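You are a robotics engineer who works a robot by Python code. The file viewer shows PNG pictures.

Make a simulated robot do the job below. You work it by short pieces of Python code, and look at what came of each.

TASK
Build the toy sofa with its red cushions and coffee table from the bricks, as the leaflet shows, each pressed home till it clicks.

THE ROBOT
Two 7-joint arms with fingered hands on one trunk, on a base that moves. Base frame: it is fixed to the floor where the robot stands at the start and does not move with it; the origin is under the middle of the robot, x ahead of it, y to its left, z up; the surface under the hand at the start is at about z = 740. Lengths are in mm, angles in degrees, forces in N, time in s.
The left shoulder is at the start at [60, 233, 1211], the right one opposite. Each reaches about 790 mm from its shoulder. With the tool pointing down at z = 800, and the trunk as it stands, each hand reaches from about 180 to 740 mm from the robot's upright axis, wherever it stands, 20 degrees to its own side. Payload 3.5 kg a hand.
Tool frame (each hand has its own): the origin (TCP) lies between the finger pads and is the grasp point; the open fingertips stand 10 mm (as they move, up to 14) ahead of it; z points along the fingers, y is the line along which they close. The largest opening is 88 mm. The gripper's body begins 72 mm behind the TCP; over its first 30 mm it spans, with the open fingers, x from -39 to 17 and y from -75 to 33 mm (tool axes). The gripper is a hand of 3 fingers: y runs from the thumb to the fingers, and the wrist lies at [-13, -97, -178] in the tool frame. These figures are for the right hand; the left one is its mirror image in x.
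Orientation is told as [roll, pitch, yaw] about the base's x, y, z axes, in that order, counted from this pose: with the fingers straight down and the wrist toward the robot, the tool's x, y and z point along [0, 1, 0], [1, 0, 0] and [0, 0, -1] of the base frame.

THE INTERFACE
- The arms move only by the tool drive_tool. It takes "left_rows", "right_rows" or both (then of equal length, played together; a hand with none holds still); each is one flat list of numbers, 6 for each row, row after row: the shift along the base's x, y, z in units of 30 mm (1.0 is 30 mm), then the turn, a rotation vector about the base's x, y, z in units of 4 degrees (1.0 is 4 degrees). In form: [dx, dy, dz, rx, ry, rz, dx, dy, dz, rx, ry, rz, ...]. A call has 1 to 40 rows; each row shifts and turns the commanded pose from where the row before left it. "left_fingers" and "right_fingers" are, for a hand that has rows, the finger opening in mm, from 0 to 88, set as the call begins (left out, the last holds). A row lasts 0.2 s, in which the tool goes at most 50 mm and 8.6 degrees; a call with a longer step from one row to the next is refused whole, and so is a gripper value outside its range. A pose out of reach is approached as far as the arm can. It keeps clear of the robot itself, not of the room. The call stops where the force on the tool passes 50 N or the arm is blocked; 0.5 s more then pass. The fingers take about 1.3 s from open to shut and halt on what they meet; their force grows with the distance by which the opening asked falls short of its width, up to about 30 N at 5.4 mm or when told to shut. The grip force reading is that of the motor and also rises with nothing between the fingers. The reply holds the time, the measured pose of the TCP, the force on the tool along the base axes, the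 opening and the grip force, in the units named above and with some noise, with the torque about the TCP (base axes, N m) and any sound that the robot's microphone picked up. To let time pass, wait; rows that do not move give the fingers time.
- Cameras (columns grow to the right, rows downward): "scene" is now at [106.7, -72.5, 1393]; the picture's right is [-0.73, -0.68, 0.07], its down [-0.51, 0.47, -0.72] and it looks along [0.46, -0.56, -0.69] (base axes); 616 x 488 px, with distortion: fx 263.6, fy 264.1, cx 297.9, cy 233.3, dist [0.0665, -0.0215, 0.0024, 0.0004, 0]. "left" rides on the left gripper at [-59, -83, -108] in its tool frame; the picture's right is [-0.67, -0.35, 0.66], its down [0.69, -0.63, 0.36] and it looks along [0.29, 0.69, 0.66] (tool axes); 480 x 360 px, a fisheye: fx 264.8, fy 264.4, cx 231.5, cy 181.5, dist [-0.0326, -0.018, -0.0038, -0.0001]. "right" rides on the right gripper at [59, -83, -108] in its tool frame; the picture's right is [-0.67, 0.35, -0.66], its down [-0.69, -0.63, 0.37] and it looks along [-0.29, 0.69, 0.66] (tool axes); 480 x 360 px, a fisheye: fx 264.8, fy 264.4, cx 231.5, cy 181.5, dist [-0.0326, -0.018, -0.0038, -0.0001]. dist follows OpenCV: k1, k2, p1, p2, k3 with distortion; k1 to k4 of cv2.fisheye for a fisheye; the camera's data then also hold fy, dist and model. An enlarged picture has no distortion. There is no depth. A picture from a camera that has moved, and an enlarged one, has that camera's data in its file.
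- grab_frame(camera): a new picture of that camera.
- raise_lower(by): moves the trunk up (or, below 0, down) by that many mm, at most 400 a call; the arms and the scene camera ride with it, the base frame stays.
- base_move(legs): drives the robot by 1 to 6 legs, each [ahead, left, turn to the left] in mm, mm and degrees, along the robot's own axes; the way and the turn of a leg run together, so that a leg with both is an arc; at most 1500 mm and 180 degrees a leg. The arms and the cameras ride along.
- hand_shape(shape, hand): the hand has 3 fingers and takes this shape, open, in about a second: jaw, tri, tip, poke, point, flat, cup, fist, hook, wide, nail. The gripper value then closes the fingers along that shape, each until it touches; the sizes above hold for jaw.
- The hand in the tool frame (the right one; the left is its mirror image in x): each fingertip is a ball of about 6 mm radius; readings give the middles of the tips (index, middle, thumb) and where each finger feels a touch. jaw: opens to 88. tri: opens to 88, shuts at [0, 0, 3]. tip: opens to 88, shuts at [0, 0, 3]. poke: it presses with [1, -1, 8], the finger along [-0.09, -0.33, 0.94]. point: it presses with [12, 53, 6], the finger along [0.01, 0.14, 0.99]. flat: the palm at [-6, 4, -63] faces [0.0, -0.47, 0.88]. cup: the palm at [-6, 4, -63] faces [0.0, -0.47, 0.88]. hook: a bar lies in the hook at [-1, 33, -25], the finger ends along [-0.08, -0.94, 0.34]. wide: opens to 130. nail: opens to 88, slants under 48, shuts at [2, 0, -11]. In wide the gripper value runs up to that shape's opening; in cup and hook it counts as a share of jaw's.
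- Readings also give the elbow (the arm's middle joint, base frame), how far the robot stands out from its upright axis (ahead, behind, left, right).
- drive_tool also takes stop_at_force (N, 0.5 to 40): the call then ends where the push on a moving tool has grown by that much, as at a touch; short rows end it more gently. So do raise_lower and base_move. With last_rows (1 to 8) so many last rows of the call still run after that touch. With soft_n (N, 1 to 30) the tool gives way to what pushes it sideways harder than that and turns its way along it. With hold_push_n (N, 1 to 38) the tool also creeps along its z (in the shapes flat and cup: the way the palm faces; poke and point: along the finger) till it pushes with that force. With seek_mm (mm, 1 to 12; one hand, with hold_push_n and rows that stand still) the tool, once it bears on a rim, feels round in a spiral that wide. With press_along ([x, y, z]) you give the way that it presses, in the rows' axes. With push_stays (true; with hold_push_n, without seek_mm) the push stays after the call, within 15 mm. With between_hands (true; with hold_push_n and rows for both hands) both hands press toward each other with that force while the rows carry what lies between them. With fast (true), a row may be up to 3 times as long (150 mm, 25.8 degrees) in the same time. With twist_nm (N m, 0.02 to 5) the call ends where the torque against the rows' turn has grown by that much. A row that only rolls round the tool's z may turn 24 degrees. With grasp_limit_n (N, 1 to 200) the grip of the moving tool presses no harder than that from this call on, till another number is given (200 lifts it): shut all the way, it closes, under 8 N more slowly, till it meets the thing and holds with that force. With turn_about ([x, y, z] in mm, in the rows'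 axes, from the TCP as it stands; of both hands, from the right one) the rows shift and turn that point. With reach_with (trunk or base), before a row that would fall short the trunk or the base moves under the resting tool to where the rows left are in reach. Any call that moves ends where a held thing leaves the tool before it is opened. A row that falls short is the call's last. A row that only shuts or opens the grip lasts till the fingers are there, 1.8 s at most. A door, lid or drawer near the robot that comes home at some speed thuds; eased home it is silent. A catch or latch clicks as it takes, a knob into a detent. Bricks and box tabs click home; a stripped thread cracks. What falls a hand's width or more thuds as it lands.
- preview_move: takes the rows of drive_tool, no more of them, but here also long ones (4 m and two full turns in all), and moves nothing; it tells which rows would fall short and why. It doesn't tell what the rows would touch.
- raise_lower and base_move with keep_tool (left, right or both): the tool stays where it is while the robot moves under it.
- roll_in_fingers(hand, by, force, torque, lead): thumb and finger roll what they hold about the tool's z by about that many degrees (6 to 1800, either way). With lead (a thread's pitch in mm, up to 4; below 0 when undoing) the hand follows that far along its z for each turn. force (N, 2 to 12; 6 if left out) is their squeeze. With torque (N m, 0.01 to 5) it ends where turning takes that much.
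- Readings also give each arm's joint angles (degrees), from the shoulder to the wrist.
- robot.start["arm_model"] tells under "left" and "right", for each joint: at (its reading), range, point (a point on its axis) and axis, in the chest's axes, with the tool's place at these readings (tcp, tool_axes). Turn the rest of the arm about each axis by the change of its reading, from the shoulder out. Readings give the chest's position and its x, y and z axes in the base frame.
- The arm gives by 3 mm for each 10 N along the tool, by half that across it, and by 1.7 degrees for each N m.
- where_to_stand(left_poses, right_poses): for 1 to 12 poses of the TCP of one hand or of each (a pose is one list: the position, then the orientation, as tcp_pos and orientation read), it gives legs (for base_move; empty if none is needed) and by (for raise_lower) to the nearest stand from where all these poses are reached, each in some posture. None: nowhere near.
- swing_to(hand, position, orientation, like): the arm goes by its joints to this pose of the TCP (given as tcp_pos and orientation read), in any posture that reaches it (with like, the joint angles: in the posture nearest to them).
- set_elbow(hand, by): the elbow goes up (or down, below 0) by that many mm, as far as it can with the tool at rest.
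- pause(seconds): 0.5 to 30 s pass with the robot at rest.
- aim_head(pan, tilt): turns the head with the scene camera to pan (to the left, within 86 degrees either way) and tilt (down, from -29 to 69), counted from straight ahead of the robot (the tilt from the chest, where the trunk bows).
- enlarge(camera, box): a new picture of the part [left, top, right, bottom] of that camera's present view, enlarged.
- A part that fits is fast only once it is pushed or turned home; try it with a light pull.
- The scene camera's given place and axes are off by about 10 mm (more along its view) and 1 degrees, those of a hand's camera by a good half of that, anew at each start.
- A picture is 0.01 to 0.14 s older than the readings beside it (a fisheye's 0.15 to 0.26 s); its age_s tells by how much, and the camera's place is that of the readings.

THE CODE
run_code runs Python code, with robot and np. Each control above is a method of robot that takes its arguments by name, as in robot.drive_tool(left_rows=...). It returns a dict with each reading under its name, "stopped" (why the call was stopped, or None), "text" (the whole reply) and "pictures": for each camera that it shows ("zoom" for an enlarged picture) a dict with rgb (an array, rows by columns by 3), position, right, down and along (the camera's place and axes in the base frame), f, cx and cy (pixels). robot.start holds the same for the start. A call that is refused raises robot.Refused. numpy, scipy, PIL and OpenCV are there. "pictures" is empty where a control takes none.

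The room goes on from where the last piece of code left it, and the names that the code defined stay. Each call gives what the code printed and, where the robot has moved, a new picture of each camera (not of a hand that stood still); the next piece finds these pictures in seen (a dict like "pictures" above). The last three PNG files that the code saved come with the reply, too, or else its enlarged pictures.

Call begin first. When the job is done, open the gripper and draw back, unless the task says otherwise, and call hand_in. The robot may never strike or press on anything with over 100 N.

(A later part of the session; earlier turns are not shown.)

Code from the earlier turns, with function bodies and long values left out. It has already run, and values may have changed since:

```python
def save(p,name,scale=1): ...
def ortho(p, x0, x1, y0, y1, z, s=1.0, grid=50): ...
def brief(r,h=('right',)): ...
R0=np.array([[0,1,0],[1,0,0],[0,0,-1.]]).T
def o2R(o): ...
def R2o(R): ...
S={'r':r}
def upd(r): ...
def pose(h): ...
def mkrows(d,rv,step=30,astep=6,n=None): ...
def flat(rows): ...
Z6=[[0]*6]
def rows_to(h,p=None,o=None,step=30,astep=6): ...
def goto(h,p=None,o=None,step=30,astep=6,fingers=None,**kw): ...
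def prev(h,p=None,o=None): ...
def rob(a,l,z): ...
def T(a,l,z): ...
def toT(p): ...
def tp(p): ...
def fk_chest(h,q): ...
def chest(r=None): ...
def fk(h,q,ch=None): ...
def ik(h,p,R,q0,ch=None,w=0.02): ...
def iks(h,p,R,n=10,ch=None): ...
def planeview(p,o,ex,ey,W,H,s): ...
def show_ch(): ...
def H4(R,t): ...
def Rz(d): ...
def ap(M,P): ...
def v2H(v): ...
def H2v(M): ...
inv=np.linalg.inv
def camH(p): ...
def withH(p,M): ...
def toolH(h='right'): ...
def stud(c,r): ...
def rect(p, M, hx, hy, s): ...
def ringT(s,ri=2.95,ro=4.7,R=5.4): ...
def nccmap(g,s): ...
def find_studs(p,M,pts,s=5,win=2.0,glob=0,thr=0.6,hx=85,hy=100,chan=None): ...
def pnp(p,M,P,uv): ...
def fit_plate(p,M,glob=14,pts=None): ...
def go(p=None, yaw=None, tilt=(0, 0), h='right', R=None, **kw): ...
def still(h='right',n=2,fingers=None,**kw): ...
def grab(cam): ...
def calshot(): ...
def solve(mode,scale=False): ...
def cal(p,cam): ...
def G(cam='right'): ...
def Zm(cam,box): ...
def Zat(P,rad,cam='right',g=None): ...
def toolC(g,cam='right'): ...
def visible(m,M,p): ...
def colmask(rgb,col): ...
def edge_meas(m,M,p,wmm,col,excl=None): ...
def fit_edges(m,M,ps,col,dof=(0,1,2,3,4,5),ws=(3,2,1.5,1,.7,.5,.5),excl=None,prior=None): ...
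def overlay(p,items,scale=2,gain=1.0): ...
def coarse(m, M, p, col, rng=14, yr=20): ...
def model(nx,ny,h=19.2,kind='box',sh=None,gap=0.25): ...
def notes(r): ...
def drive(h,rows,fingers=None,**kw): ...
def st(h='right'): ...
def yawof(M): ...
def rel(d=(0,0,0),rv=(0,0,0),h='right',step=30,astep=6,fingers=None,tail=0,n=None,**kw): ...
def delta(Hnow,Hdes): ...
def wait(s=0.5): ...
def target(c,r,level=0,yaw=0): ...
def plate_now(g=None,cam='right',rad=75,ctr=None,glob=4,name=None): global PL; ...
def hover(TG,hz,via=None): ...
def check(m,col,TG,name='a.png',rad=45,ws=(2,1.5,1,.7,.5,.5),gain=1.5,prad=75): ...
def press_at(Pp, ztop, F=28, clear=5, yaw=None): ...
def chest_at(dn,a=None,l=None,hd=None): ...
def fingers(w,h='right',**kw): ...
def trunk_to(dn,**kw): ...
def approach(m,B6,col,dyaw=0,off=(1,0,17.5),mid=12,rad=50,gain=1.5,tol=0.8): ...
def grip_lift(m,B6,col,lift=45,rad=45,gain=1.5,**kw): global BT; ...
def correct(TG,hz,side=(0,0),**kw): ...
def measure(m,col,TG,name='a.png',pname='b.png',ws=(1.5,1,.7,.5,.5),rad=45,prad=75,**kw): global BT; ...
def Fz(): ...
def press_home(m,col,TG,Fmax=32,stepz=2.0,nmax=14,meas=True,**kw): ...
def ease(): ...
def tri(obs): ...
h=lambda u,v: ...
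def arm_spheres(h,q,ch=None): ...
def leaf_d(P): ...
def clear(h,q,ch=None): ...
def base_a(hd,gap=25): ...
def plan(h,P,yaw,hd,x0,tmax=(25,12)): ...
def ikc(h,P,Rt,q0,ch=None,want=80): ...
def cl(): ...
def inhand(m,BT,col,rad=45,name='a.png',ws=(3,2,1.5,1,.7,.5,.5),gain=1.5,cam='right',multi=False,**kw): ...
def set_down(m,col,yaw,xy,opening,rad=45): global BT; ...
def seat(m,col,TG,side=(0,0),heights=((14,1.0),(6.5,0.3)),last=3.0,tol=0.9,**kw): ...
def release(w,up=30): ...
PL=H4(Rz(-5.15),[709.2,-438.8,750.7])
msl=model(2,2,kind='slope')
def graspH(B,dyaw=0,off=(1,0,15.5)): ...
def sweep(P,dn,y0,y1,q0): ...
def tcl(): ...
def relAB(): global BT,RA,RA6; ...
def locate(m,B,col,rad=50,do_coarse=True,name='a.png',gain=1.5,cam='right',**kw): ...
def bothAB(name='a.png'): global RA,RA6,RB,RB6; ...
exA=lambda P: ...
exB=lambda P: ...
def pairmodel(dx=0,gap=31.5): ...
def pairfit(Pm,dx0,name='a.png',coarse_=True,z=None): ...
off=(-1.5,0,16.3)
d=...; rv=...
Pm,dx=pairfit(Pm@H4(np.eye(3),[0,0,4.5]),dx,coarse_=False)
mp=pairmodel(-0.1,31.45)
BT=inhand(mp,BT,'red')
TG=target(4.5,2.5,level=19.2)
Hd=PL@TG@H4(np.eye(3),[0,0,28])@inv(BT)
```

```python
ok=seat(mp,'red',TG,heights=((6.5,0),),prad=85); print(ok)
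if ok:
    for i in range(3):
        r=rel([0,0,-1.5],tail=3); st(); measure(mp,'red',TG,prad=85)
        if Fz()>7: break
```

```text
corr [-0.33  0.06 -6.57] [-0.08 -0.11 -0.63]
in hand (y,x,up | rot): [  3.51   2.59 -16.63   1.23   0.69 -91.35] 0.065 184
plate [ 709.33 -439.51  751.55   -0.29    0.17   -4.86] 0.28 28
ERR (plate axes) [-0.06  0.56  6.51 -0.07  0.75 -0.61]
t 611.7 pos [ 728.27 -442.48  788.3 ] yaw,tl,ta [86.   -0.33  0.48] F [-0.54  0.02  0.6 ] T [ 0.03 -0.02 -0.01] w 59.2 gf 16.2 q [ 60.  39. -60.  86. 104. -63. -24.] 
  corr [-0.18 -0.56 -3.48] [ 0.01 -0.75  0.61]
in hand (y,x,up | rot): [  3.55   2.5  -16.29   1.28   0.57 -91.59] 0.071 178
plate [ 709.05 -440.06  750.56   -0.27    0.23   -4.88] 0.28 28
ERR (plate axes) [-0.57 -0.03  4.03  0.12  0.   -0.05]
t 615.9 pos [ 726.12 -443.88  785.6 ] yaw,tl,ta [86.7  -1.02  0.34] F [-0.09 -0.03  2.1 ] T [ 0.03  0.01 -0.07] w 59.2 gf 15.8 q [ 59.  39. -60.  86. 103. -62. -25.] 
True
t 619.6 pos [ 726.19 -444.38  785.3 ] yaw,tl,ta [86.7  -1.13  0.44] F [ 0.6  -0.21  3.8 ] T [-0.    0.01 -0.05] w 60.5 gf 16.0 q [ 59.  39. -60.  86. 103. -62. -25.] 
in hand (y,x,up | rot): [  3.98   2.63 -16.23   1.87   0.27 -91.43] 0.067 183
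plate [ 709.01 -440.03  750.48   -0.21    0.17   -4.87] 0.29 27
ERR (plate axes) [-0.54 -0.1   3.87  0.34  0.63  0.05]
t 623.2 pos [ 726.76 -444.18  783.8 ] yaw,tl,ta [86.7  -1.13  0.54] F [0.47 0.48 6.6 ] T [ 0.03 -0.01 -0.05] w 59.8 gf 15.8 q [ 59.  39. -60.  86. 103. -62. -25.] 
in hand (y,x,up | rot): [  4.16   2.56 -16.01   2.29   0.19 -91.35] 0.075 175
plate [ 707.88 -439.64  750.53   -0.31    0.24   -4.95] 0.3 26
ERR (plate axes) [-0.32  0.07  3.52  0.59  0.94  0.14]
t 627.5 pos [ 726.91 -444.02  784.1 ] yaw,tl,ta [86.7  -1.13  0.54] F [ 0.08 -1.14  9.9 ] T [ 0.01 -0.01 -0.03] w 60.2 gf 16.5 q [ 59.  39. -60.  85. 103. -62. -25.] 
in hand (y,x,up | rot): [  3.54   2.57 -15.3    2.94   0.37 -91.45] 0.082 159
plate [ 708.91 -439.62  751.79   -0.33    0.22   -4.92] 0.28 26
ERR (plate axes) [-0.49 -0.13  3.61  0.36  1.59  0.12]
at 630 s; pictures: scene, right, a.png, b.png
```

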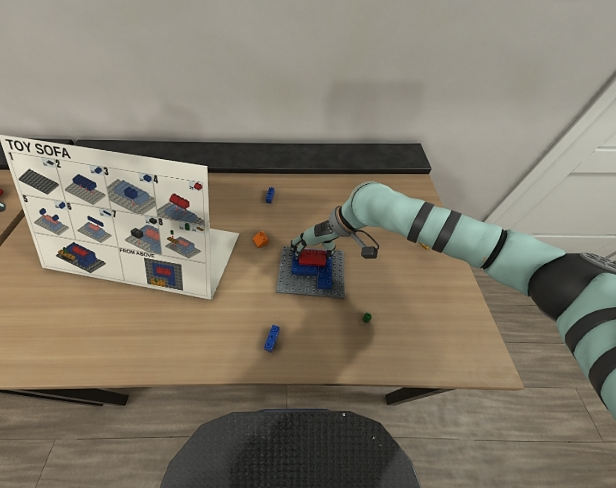

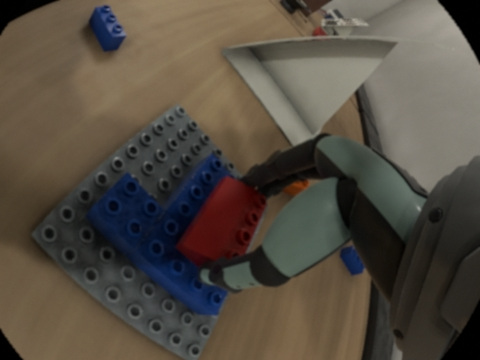

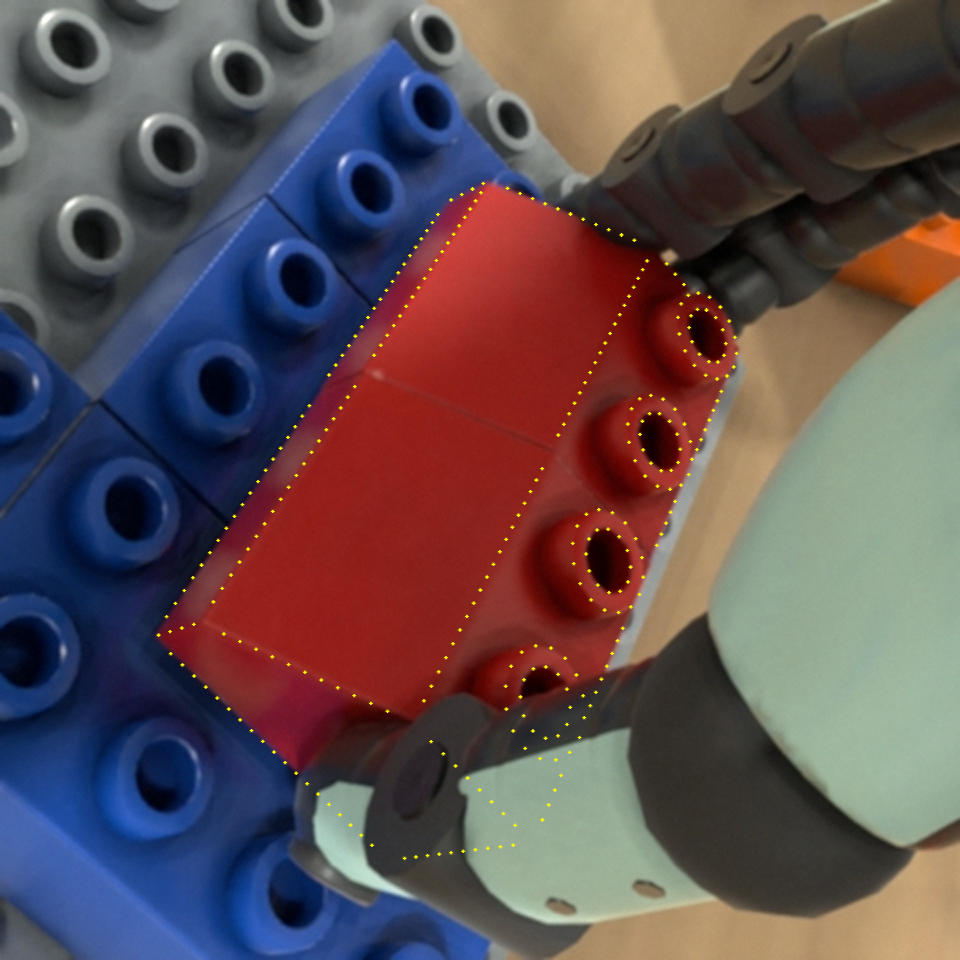

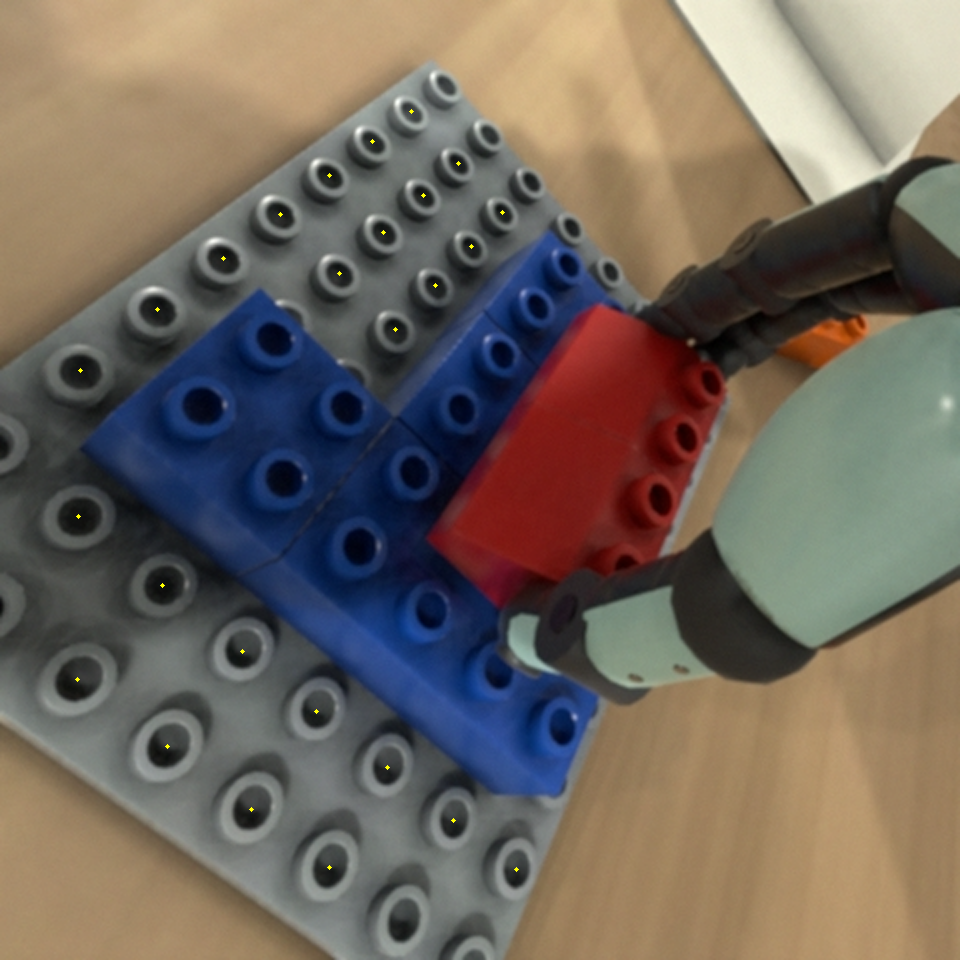

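```python
for i in range(6):
    r=rel([0.15,0,-1.5],tail=3); st(); measure(mp,'red',TG,prad=85)
    if Fz()>18 or 'click' in r['text']: break
print(S['r'].get('right_touch'))
```

```text
t 632.6 pos [ 727.23 -444.01  783.6 ] yaw,tl,ta [86.7  -1.23  0.53] F [ 0.29 -0.53 11.8 ] T [ 0.04 -0.01  0.02] w 60.4 gf 16.2 q [ 59.  39. -60.  85. 103. -62. -26.] 
in hand (y,x,up | rot): [  3.83   2.73 -15.18   3.08   0.25 -91.34] 0.081 168
plate [ 709.87 -439.25  751.55   -0.35    0.22   -4.81] 0.28 27
ERR (plate axes) [-0.24  0.15  3.23  0.51  1.68  0.19]
t 637.2 pos [ 728.08 -444.03  782.7 ] yaw,tl,ta [86.7  -1.23  0.53] F [ 0.56 -0.97 14.5 ] T [-0.01 -0.03 -0.04] w 60.4 gf 15.6 q [ 59.  39. -60.  85. 103. -62. -26.] 
in hand (y,x,up | rot): [  3.71   2.69 -14.62   3.82   0.23 -91.34] 0.066 169
plate [ 708.78 -438.78  752.24   -0.32    0.2    -4.81] 0.27 27
ERR (plate axes) [-0.33  0.09  3.15  0.47  2.39  0.17]
t 640.9 pos [ 728.33 -443.84  781.9 ] yaw,tl,ta [86.7  -1.23  0.53] F [ 1.14 -2.03 13.4 ] T [ 0.    0.   -0.02] w 60.8 gf 16.2 q [ 59.  39. -60.  85. 103. -62. -26.] 
in hand (y,x,up | rot): [  3.95   3.4  -13.89   8.64  -0.38 -91.11] 0.07 189
plate [ 708.94 -439.65  750.42   -0.29    0.22   -4.81] 0.28 26
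ERR (plate axes) [-0.36  0.17  2.24  0.96  7.25  0.37]
t 644.6 pos [ 728.14 -443.9   781.5 ] yaw,tl,ta [86.7  -1.23  0.53] F [ 0.72 -1.13 14.4 ] T [ 0.02 -0.   -0.02] w 60.1 gf 16.1 q [ 59.  39. -60.  85. 103. -62. -26.] 
in hand (y,x,up | rot): [  4.12   3.21 -13.55   8.76  -0.38 -91.1 ] 0.069 185
plate [ 708.95 -439.62  750.39   -0.32    0.22   -4.81] 0.27 27
ERR (plate axes) [-0.37  0.28  2.23  1.04  7.32  0.38]
t 648.5 pos [ 725.9  -442.36  782.2 ] yaw,tl,ta [86.7  -1.43  0.42] F [ 2.05 -1.61 16.1 ] T [-0.04 -0.01  0.01] w 60.9 gf 16.1 q [ 59.  39. -60.  85. 103. -62. -26.] 
in hand (y,x,up | rot): [  3.77   3.28 -12.47   8.86  -0.19 -91.3 ] 0.061 182
plate [ 709.3  -439.94  750.45   -0.34    0.3    -4.81] 0.29 26
ERR (plate axes) [-0.3   0.17  2.12  0.83  7.37  0.23]
t 652.3 pos [ 725.93 -442.14  781.7 ] yaw,tl,ta [86.7  -1.23  0.53] F [-0.86 -1.47 20.1 ] T [-0.02  0.06  0.  ] w 59.5 gf 16.4 q [ 59.  38. -60.  84. 103. -62. -26.] 
in hand (y,x,up | rot): [  3.72   3.31 -12.19   8.86  -0.09 -91.32] 0.053 185
plate [ 709.29 -440.01  750.41   -0.34    0.28   -4.8 ] 0.27 27
ERR (plate axes) [-0.28  0.38  2.01  0.76  7.44  0.19]
[[6.5, 36.3, 2.1], [-9.7, 34.2, 3.6], [0.3, -29.8, 2.4]]
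at 653 s; pictures: scene, right, a.png, b.png
```

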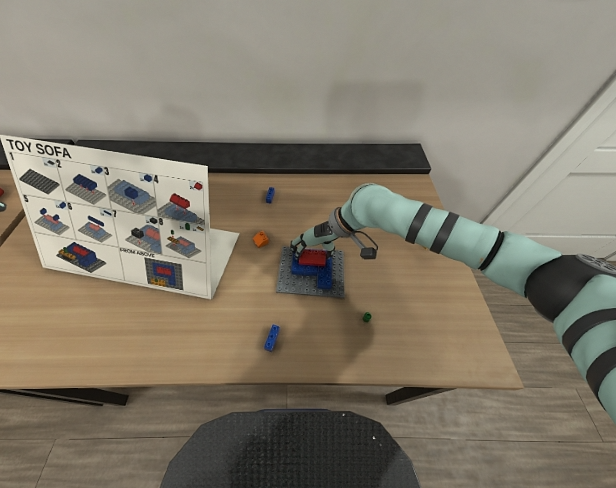

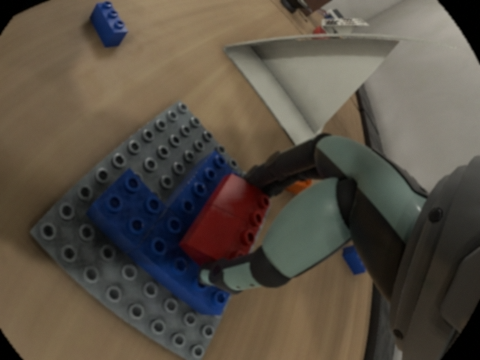

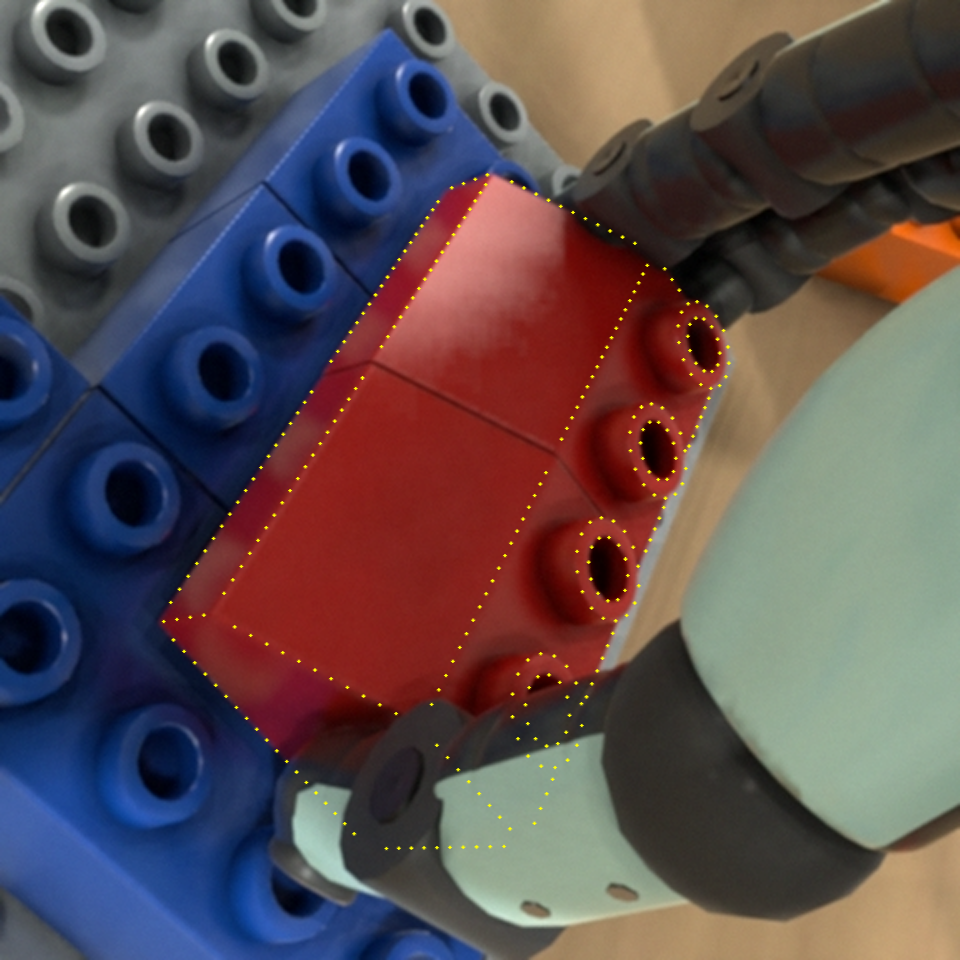

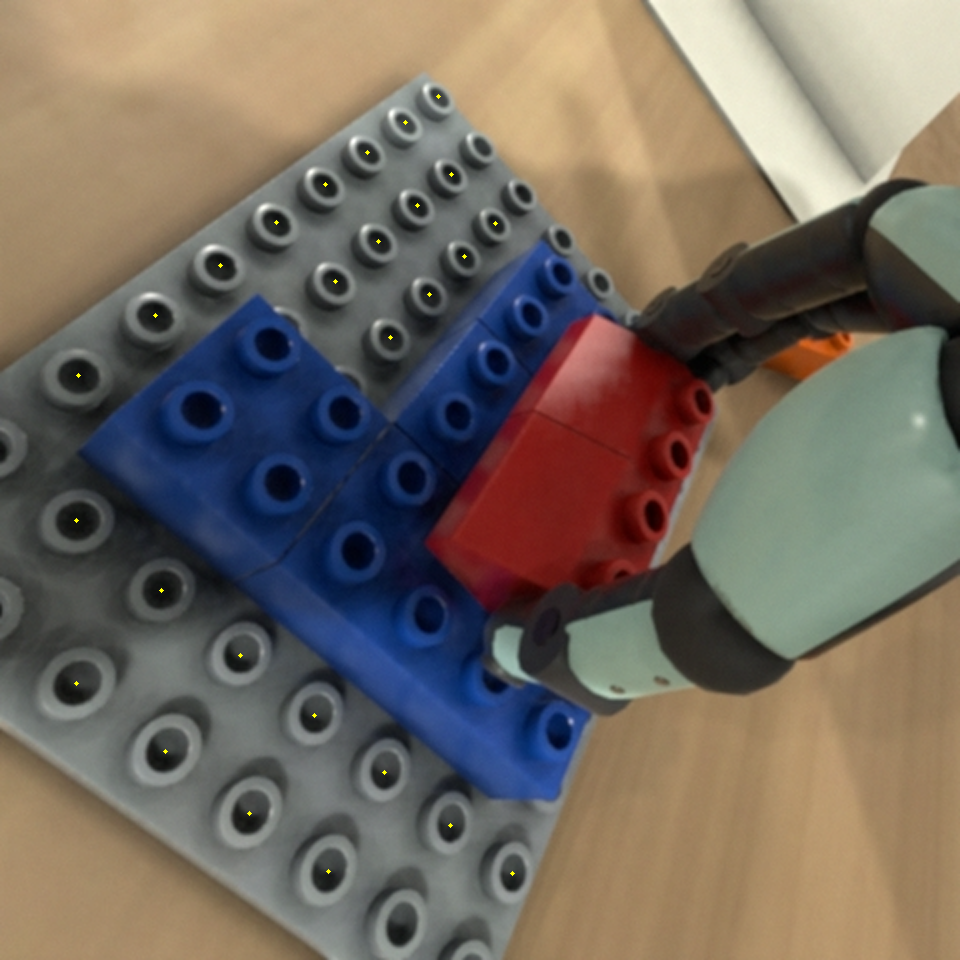

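```python
ease(); measure(mp,'red',TG,prad=85,name=None,pname=None)
still(n=1,fingers=76); rel([0,0,35],step=10); wait()
TA=target(3.5,2.5,level=19.2); TB=target(5.5,2.5,level=19.2)
def check2(m,col,TG,init=(0,0,0,0,0,0),name='a.png',rad=35,excl=None,prad=85,gain=1.5):
    g=G(); M=plate_now(g,rad=prad,ctr=ap(PL,TG[:3,3]*.5)); z=Zat(ap(M@TG,[0,0,10]),rad,'right',g)
    best=None
    for v in (np.zeros(6),np.array(init,float)):
        c=fit_edges(m,M@TG@v2H(v),z,col,ws=(2,1.5,1,.7,.5,.5),excl=excl)
        if best is None or c[2]>best[2]: best=c
    E=H2v(inv(M@TG)@best[0]); print('placed vs target',E,round(best[1],3),best[2])
    save(overlay(z,[(m,M@TG)],2,gain),name); S['M']=M; return E
check2(msl,'red',TA,(0,0,2,0,7,0),'b.png',excl=exA); check2(msl,'red',TB,(0,0,2,0,7,0),excl=exB)
```

```text
t 657.2 pos [ 726.54 -442.98  780.2 ] yaw,tl,ta [86.8  -1.11  0.14] F [0.79 0.17 0.2 ] T [-0.03  0.01  0.  ] w 59.5 gf 15.6 q [ 59.  39. -60.  85. 103. -62. -26.] 
in hand (y,x,up | rot): [  3.71   3.37 -13.34   8.69  -0.24 -91.42] 0.057 193
plate [ 707.89 -439.33  751.34   -0.26    0.27   -4.69] 0.28 27
ERR (plate axes) [-0.4   0.14  2.12  0.6   7.44  0.03]
plate [ 708.   -440.82  752.34   -0.23    0.2    -4.66] 0.27 27
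placed vs target [ 0.21  0.92  1.14  0.7   7.3  -0.12] 0.052 109
plate [ 708.03 -440.73  752.3    -0.2     0.19   -4.64] 0.26 31
placed vs target [0.07 0.72 1.56 1.01 6.89 0.13] 0.055 141
at 663 s; pictures: scene, right, b.png, a.png
```

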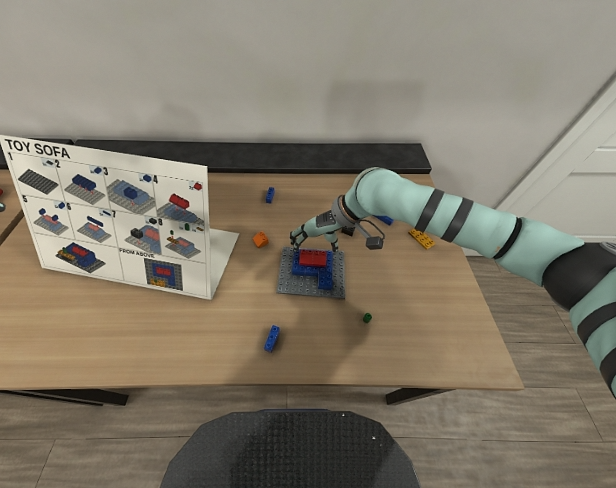

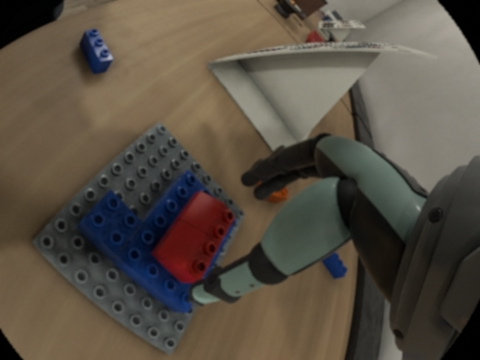

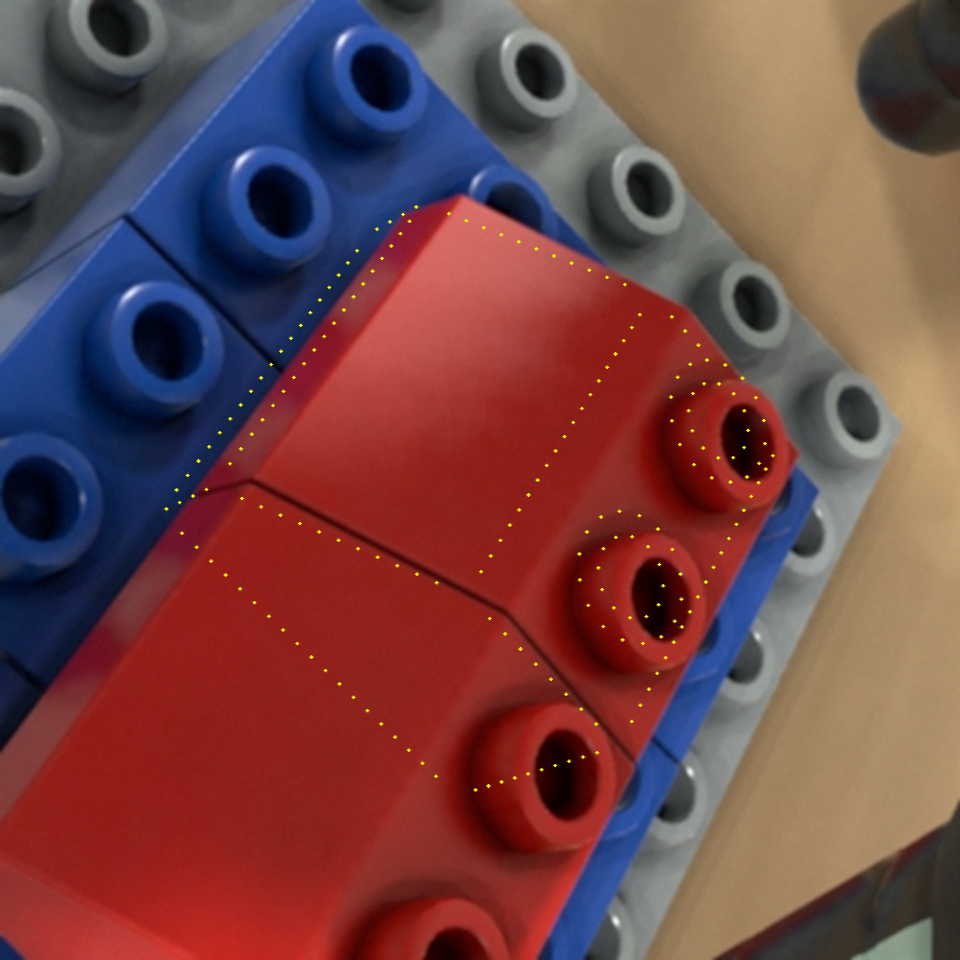

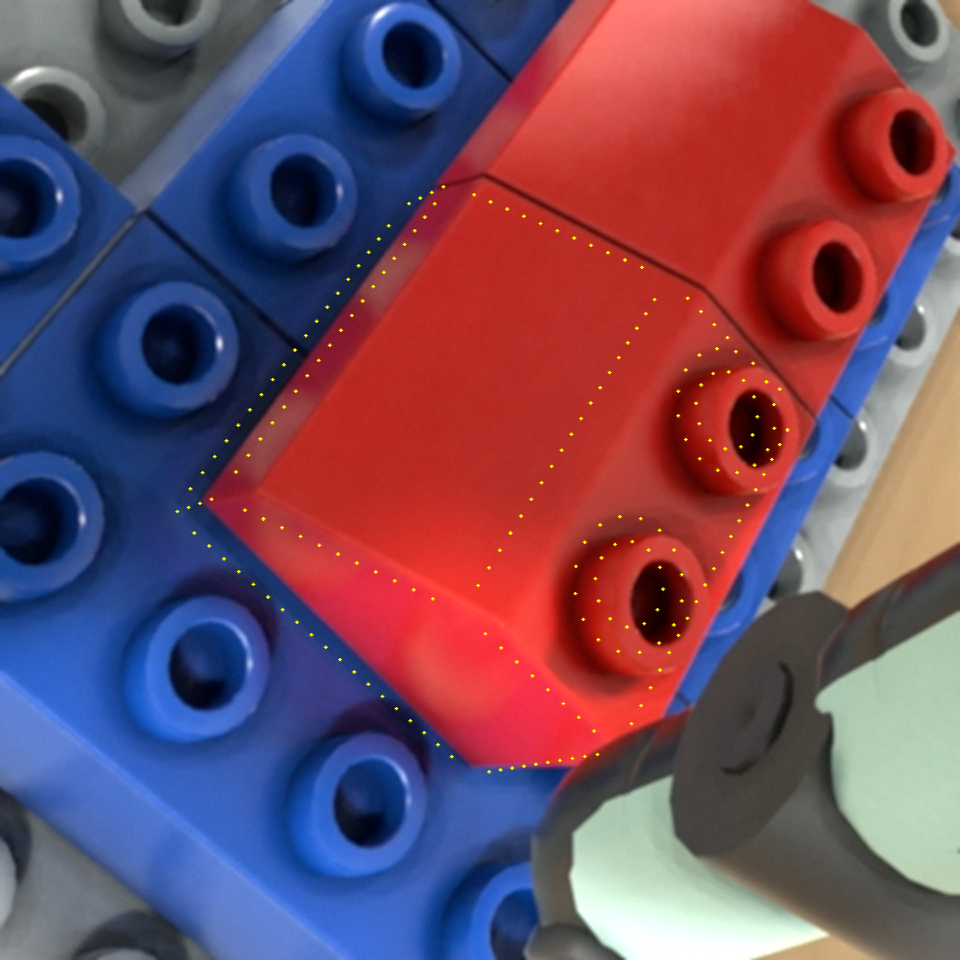

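```python
rel([0,0,10]); go(yaw=-5); drive('right',Z6,0,grasp_limit_n=25); wait(1); st(); print(S['r']['right_fingertips'])
def tool_to(Pp,yaw=0,step=10,prad=85):
    for i in range(2):
        g=G(); M=plate_now(g,rad=prad); d,rv=delta(toolC(g),H4(Rz(yawof(M)+yaw)@R0,ap(M,Pp)))
        if np.abs(d).max()<.8: break
        if abs(d[2])>3 and np.hypot(*d[:2])>3: rel([d[0],d[1],0],rv,step=15); rel([0,0,d[2]],step=step,tail=1)
        else: rel(d,rv,step=step,tail=2)
        wait()
    return M
M=tool_to([-2,-16+2,45]); st()
def push_steps(dirv,Fmax,n=14,stp=1.5):
    for i in range(n):
        r=rel(np.array(dirv,float)*stp,tail=3); st()
        if 'click' in r['text']: return True
        if Fz()>Fmax or r['stopped']: return False
    return False
push_steps([0,0,-1],2.5,n=8)
print(S['r'].get('right_touch')); save(Zat(ap(PL,[5,-16,25]),45),'a.png',2)
```

```text
t 671.2 pos [ 727.98 -443.43  826.3 ] yaw,tl,ta [-5.    0.13 -0.29] F [ 0.35 -0.09  0.9 ] T [ 0.02  0.01 -0.02] w 0.0 gf 25.3 q [  56.   30.  -58.  107.   57. -114.  114.] 
[[4.6, -1.5, 2.2], [-8.9, 0.4, 1.7], [-1.3, 0.1, 1.0]]
plate [ 706.77 -440.03  751.18   -0.05    0.19   -4.73] 0.3 35
plate [ 706.9  -440.23  751.25    0.02    0.16   -4.76] 0.24 32
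t 676.9 pos [ 703.91 -453.97  795.4 ] yaw,tl,ta [-4.9   0.01 -0.1 ] F [-0.9  -0.74  0.3 ] T [ 0.02 -0.02 -0.02] w 0.0 gf 24.9 q [  51.   31.  -60.  110.   52. -112.  115.] 
t 677.8 pos [ 701.75 -453.25  795.1 ] yaw,tl,ta [-4.9   0.01 -0.1 ] F [-0.23  0.66  0.  ] T [-0.01 -0.03  0.03] w 0.0 gf 25.0 q [  50.   31.  -60.  110.   52. -111.  115.] 
t 678.7 pos [ 702.88 -454.34  792.2 ] yaw,tl,ta [-4.9   0.01 -0.1 ] F [-0.13  0.06  0.  ] T [ 0.01 -0.02 -0.02] w 0.0 gf 25.2 q [  50.   31.  -60.  110.   51. -111.  115.] 
t 679.6 pos [ 703.81 -455.49  790.5 ] yaw,tl,ta [-4.9   0.01 -0.1 ] F [-0.69 -0.46 -0.5 ] T [ 0.02  0.02 -0.02] w 0.0 gf 25.4 q [  50.   31.  -60.  109.   51. -111.  115.] 
t 680.5 pos [ 702.23 -453.71  790.1 ] yaw,tl,ta [-4.9   0.01 -0.1 ] F [ 0.65 -0.94  0.8 ] T [-0.01  0.01  0.02] w 0.0 gf 24.9 q [  50.   31.  -60.  109.   51. -110.  114.] 
t 681.4 pos [ 702.97 -456.1   788.2 ] yaw,tl,ta [-4.9   0.01 -0.1 ] F [0.22 0.29 0.4 ] T [ 0.02 -0.    0.01] w 0.0 gf 25.0 q [  50.   31.  -60.  109.   50. -110.  114.] 
t 682.3 pos [ 704.29 -455.32  786.8 ] yaw,tl,ta [-4.9   0.01 -0.1 ] F [-0.23  0.34  0.7 ] T [-0.    0.01  0.03] w 0.0 gf 25.1 q [  51.   32.  -61.  109.   50. -109.  115.] 
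t 683.2 pos [ 704.27 -454.69  785.9 ] yaw,tl,ta [-4.9   0.01 -0.1 ] F [ 0.61  0.96 -0.8 ] T [ 0.03 -0.01 -0.03] w 0.0 gf 24.9 q [  51.   32.  -62.  108.   50. -109.  115.] 
t 684.1 pos [ 702.58 -455.61  784.  ] yaw,tl,ta [-4.9   0.01 -0.1 ] F [-1.18  0.33  2.  ] T [-0.04 -0.    0.02] w 0.0 gf 24.7 q [  51.   32.  -62.  108.   50. -109.  115.] 
[None, [-8.6, 15.9, 0.2], None]
at 684 s; pictures: scene, right, a.png
```

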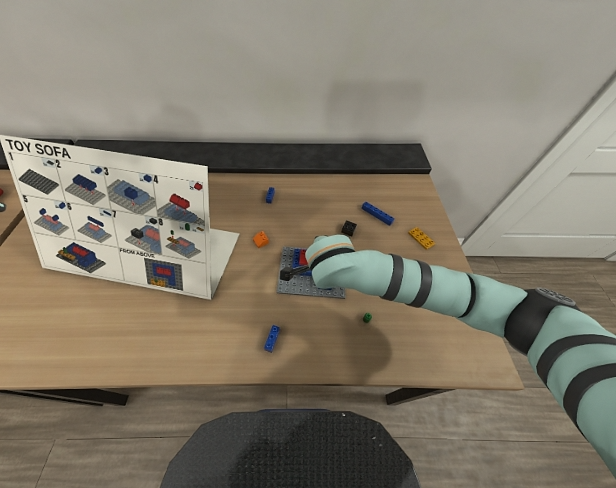

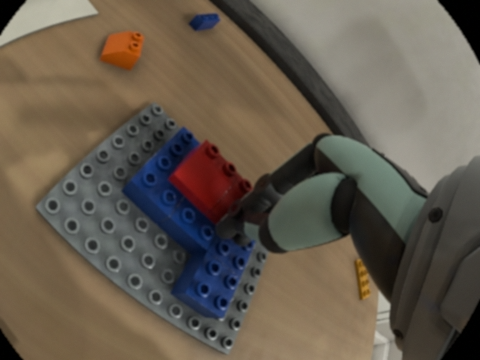

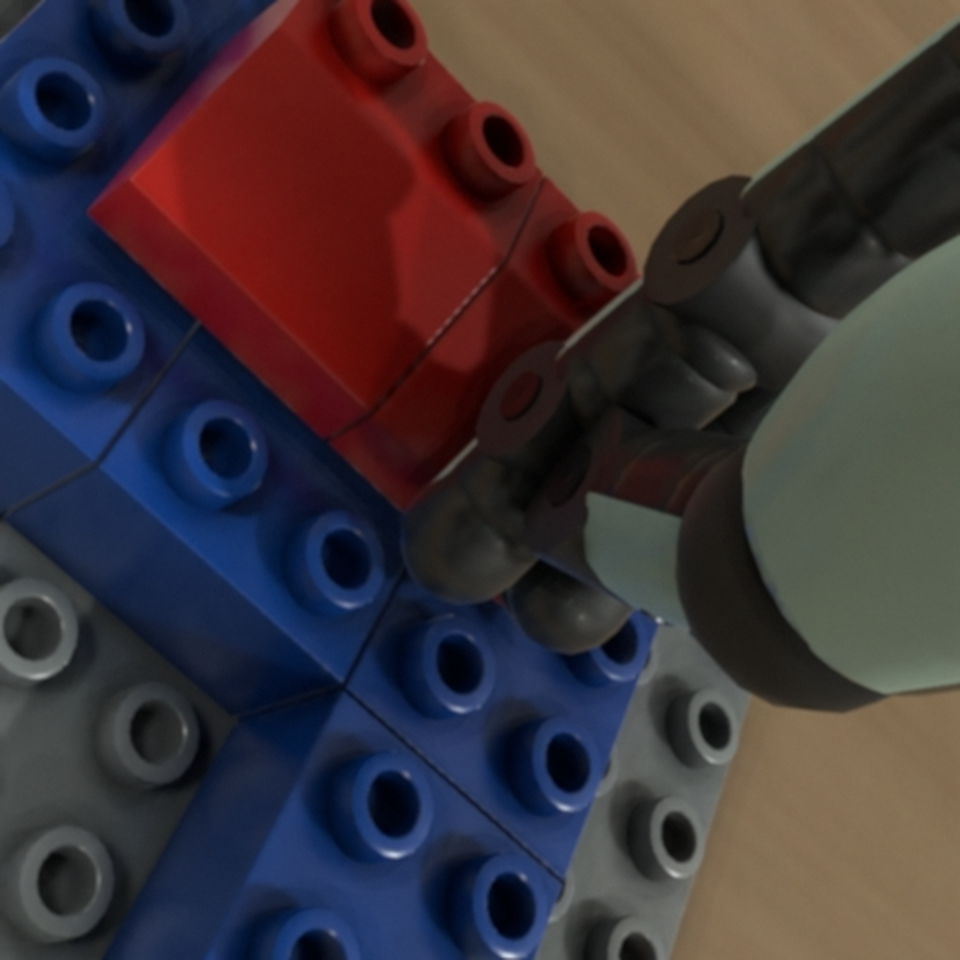

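```python
rel([0,0,12],step=6); fingers(14); fingers(4); wait(); print(S['r']['right_fingertips'])
M=tool_to([-3,-16+2,42]); st()
push_steps([0,0,-1],2.5,n=8)
print(S['r'].get('right_touch'),S['r']['right_fingertips']); save(Zat(ap(PL,[5,-16,25]),45),'a.png',2)
```

```text
[[4.8, 8.2, 2.9], [-9.9, 8.1, 3.0], [0.2, -8.5, 2.8]]
plate [ 706.7  -439.98  750.45   -0.06    0.28   -4.6 ] 0.23 30
plate [ 707.08 -441.49  751.22   -0.18    0.23   -4.71] 0.23 30
t 692.4 pos [ 702.59 -454.12  792.6 ] yaw,tl,ta [-4.5  -0.41  0.17] F [ 0.17  1.02 -0.7 ] T [0.04 0.   0.  ] w 3.9 gf 0.0 q [  51.   32.  -61.  110.   50. -109.  114.] 
t 693.4 pos [ 703.08 -454.9   790.2 ] yaw,tl,ta [-4.5  -0.41  0.17] F [0.28 0.42 0.1 ] T [-0.   -0.05  0.02] w 3.5 gf 0.1 q [  51.   32.  -61.  109.   50. -109.  114.] 
t 694.6 pos [ 703.04 -454.49  789.3 ] yaw,tl,ta [-4.5  -0.41  0.07] F [0.12 0.26 0.5 ] T [0. 0. 0.] w 2.2 gf 0.0 q [  50.   32.  -61.  109.   50. -109.  114.] 
t 695.4 pos [ 702.78 -454.05  789.5 ] yaw,tl,ta [-4.5  -0.41  0.07] F [ 0.13 -0.38  1.  ] T [-0.03 -0.01  0.  ] w 4.5 gf 0.1 q [  50.   32.  -61.  109.   50. -108.  114.] 
t 696.7 pos [ 703.35 -454.48  788.3 ] yaw,tl,ta [-4.5  -0.51  0.06] F [-1.59  0.29  5.  ] T [-0.06 -0.05  0.01] w 3.2 gf 0.1 q [  50.   32.  -61.  109.   49. -108.  114.] 
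[[1.4, 9.4, 9.3], [-6.5, 12.4, 7.1], None] [[5.8, 6.9, 2.2], [-8.8, 7.7, 2.9], [0.2, -8.5, 2.8]]
at 697 s; pictures: scene, right, a.png
```

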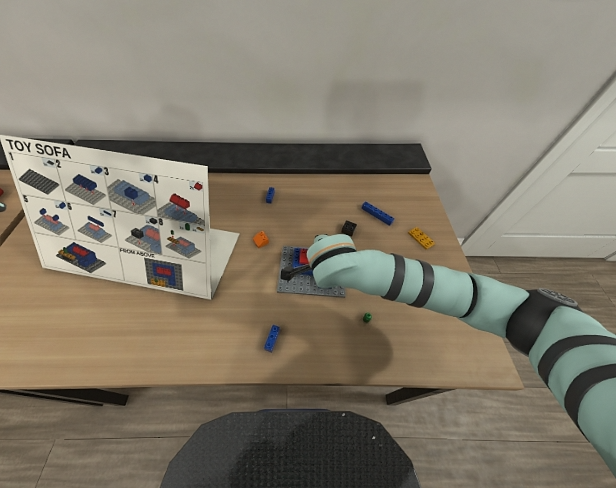

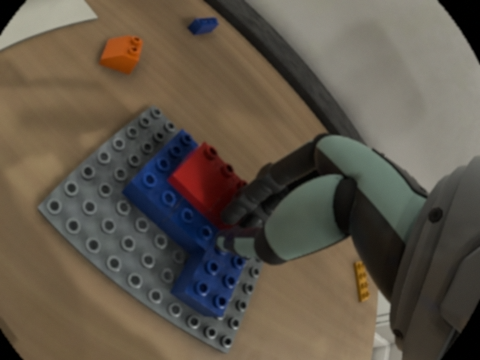

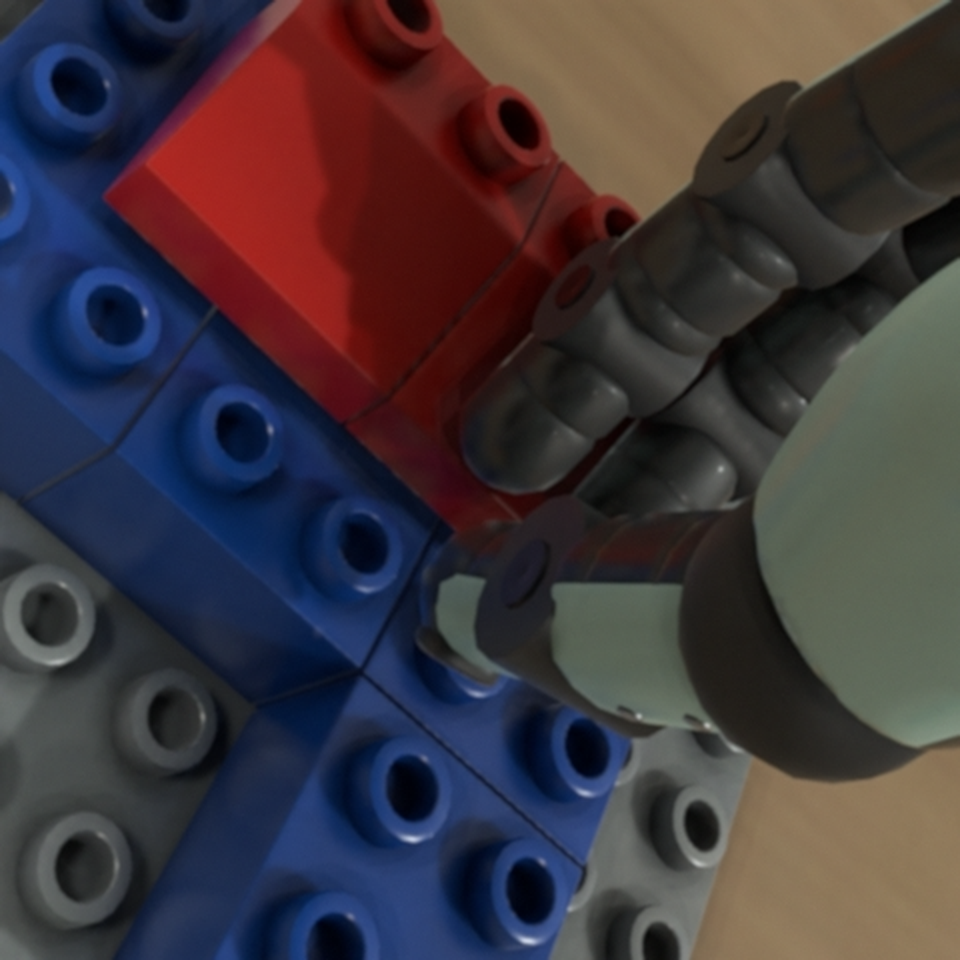

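```python
c=push_steps([-0.1,0,-1],18,n=10); print(c,S['r'].get('right_touch'),S['r']['right_fingertips'])
plate_now(rad=85); save(Zat(ap(PL,[5,-16,25]),45),'a.png',2)
```

```text
t 697.7 pos [ 702.78 -454.37  787.8 ] yaw,tl,ta [-4.5  -0.61  0.15] F [-1.84  0.09  6.8 ] T [-0.02 -0.11  0.  ] w 3.0 gf 0.1 q [  50.   32.  -61.  109.   49. -108.  114.] 
t 698.6 pos [ 703.44 -453.82  786.3 ] yaw,tl,ta [-4.5  -0.71  0.14] F [-3.08 -1.2   7.9 ] T [-0.1  -0.11  0.01] w 4.2 gf 0.2 q [  50.   32.  -61.  109.   49. -108.  114.] 
t 699.5 pos [ 703.29 -454.3   785.9 ] yaw,tl,ta [-4.5  -0.82  0.24] F [-2.99 -0.53 10.8 ] T [-0.05 -0.13 -0.01] w 3.4 gf 0.0 q [  50.   32.  -61.  109.   49. -108.  114.] 
t 700.8 pos [ 703.37 -455.12  782.  ] yaw,tl,ta [-4.5  -0.51  0.06] F [-1.23 -0.12  4.8 ] T [-0.01 -0.11 -0.04] w 2.8 gf 0.0 q [  50.   32.  -62.  108.   48. -107.  114.] 
t 701.8 pos [ 703.24 -455.37  779.5 ] yaw,tl,ta [-4.5  -0.51  0.06] F [-0.5  -0.39  3.6 ] T [-0.02 -0.04  0.  ] w 3.2 gf 0.1 q [  50.   32.  -62.  108.   48. -107.  114.] 
t 702.9 pos [ 703.37 -455.12  779.3 ] yaw,tl,ta [-4.5  -0.61  0.05] F [-0.23 -1.14  6.  ] T [ 0.01 -0.07 -0.02] w 3.2 gf 0.1 q [  50.   32.  -62.  108.   48. -107.  114.] 
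t 703.8 pos [ 703.14 -455.09  779.2 ] yaw,tl,ta [-4.5  -0.73  0.34] F [1.51 0.53 9.3 ] T [ 0.01 -0.1   0.  ] w 3.2 gf 0.0 q [  50.   32.  -62.  108.   48. -107.  114.] 
t 705.1 pos [ 703.33 -454.71  778.3 ] yaw,tl,ta [-4.59 -0.94  0.43] F [ 2.16 -0.4  13.1 ] T [ 0.04 -0.11 -0.02] w 4.0 gf 0.1 q [  50.   32.  -62.  108.   47. -106.  114.] 
t 706.4 pos [ 703.49 -455.18  778.8 ] yaw,tl,ta [-4.59 -1.04  0.42] F [ 1.93 -1.86 19.5 ] T [-0.   -0.2  -0.05] w 2.2 gf 0.0 q [  50.   32.  -62.  108.   47. -106.  114.] 
t 707.7 pos [ 703.73 -454.35  777.9 ] yaw,tl,ta [-4.6  -1.12  0.21] F [-0.6  -1.59 18.8 ] T [-0.08 -0.21 -0.03] w 4.6 gf 0.0 q [  50.   31.  -62.  108.   47. -106.  113.] 
False [[8.1, 7.9, 8.5], [-7.8, 4.9, 10.0], None] [[5.7, 6.8, 3.4], [-9.2, 6.9, 3.2], [0.2, -8.5, 2.8]]
plate [ 703.15 -440.84  750.97   -0.11    0.29   -2.95] 0.19 25
at 708 s; pictures: scene, right, a.png
```

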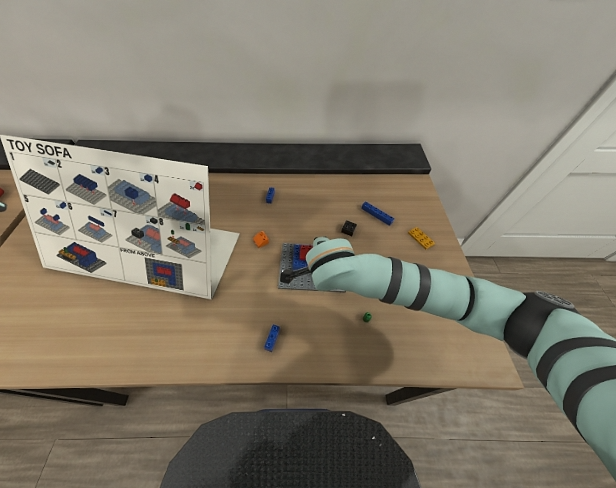

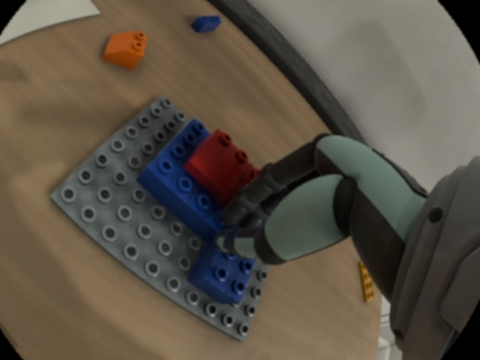

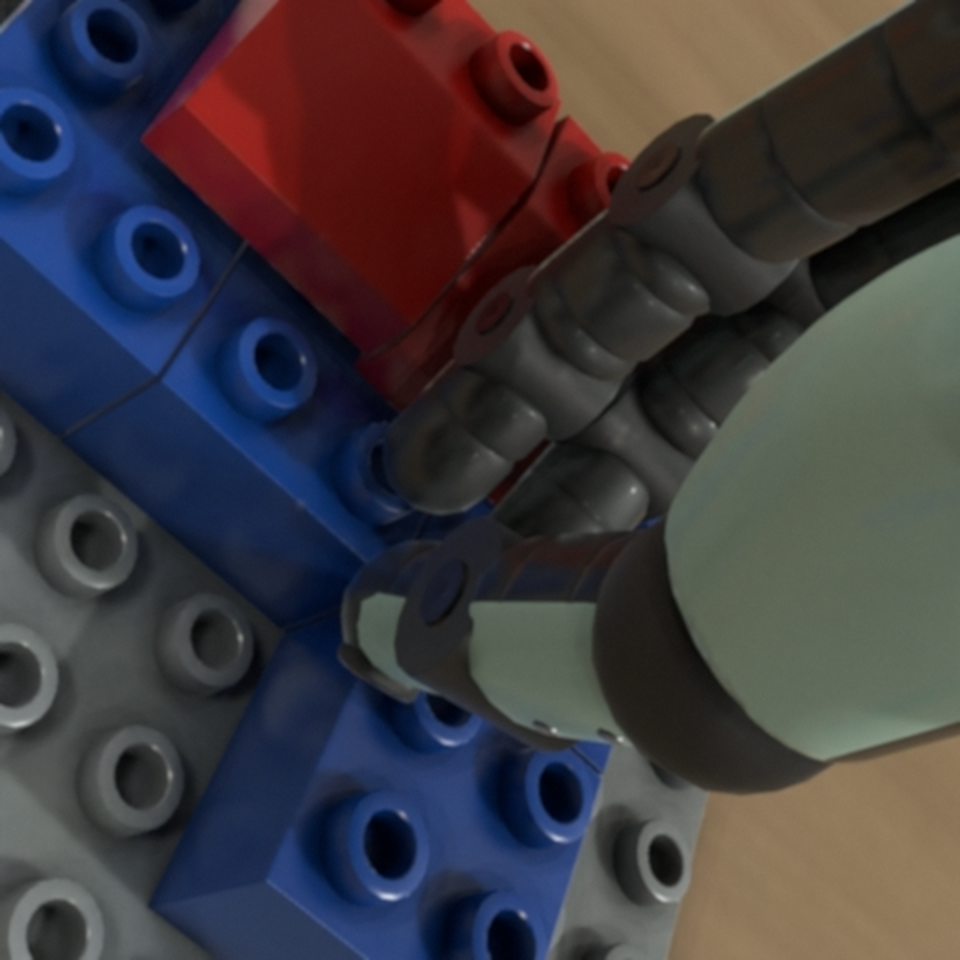

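```python
ease()
rel([0,0,35])
st()
```

```text
t 710.1 pos [ 702.4  -454.19  780.8 ] yaw,tl,ta [-4.6  -0.41  0.17] F [0.38 0.13 0.8 ] T [ 0.01  0.04 -0.04] w 4.1 gf 0.1 q [  50.   32.  -62.  108.   49. -107.  114.] 
t 711.0 pos [ 703.08 -453.41  816.  ] yaw,tl,ta [-4.5  -0.32  0.28] F [-0.48  0.15 -0.4 ] T [-0.06  0.01  0.03] w 4.1 gf 0.0 q [  52.   32.  -58.  112.   55. -115.  116.]
at 711 s; pictures: scene, right
```

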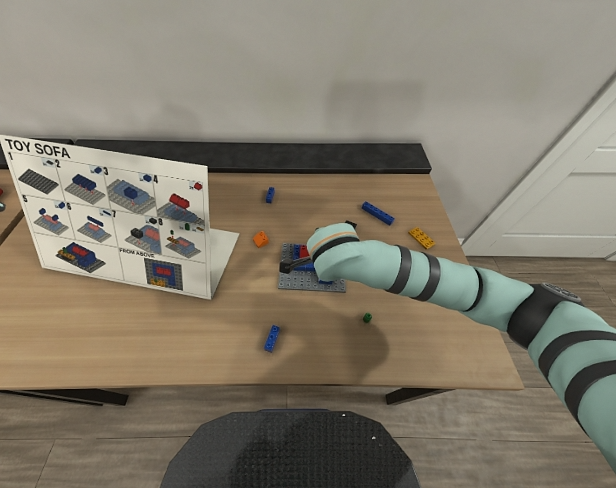

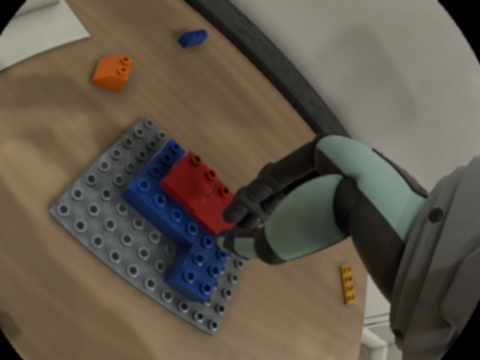

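```python
PL=H4(Rz(-3),[719,-441,750.7])
M=plate_now(rad=90,name='a.png')
```

```text
plate [ 719.6  -442.27  752.58   -0.11    0.2    -2.98] 0.22 33
at 711 s; pictures: a.png
```

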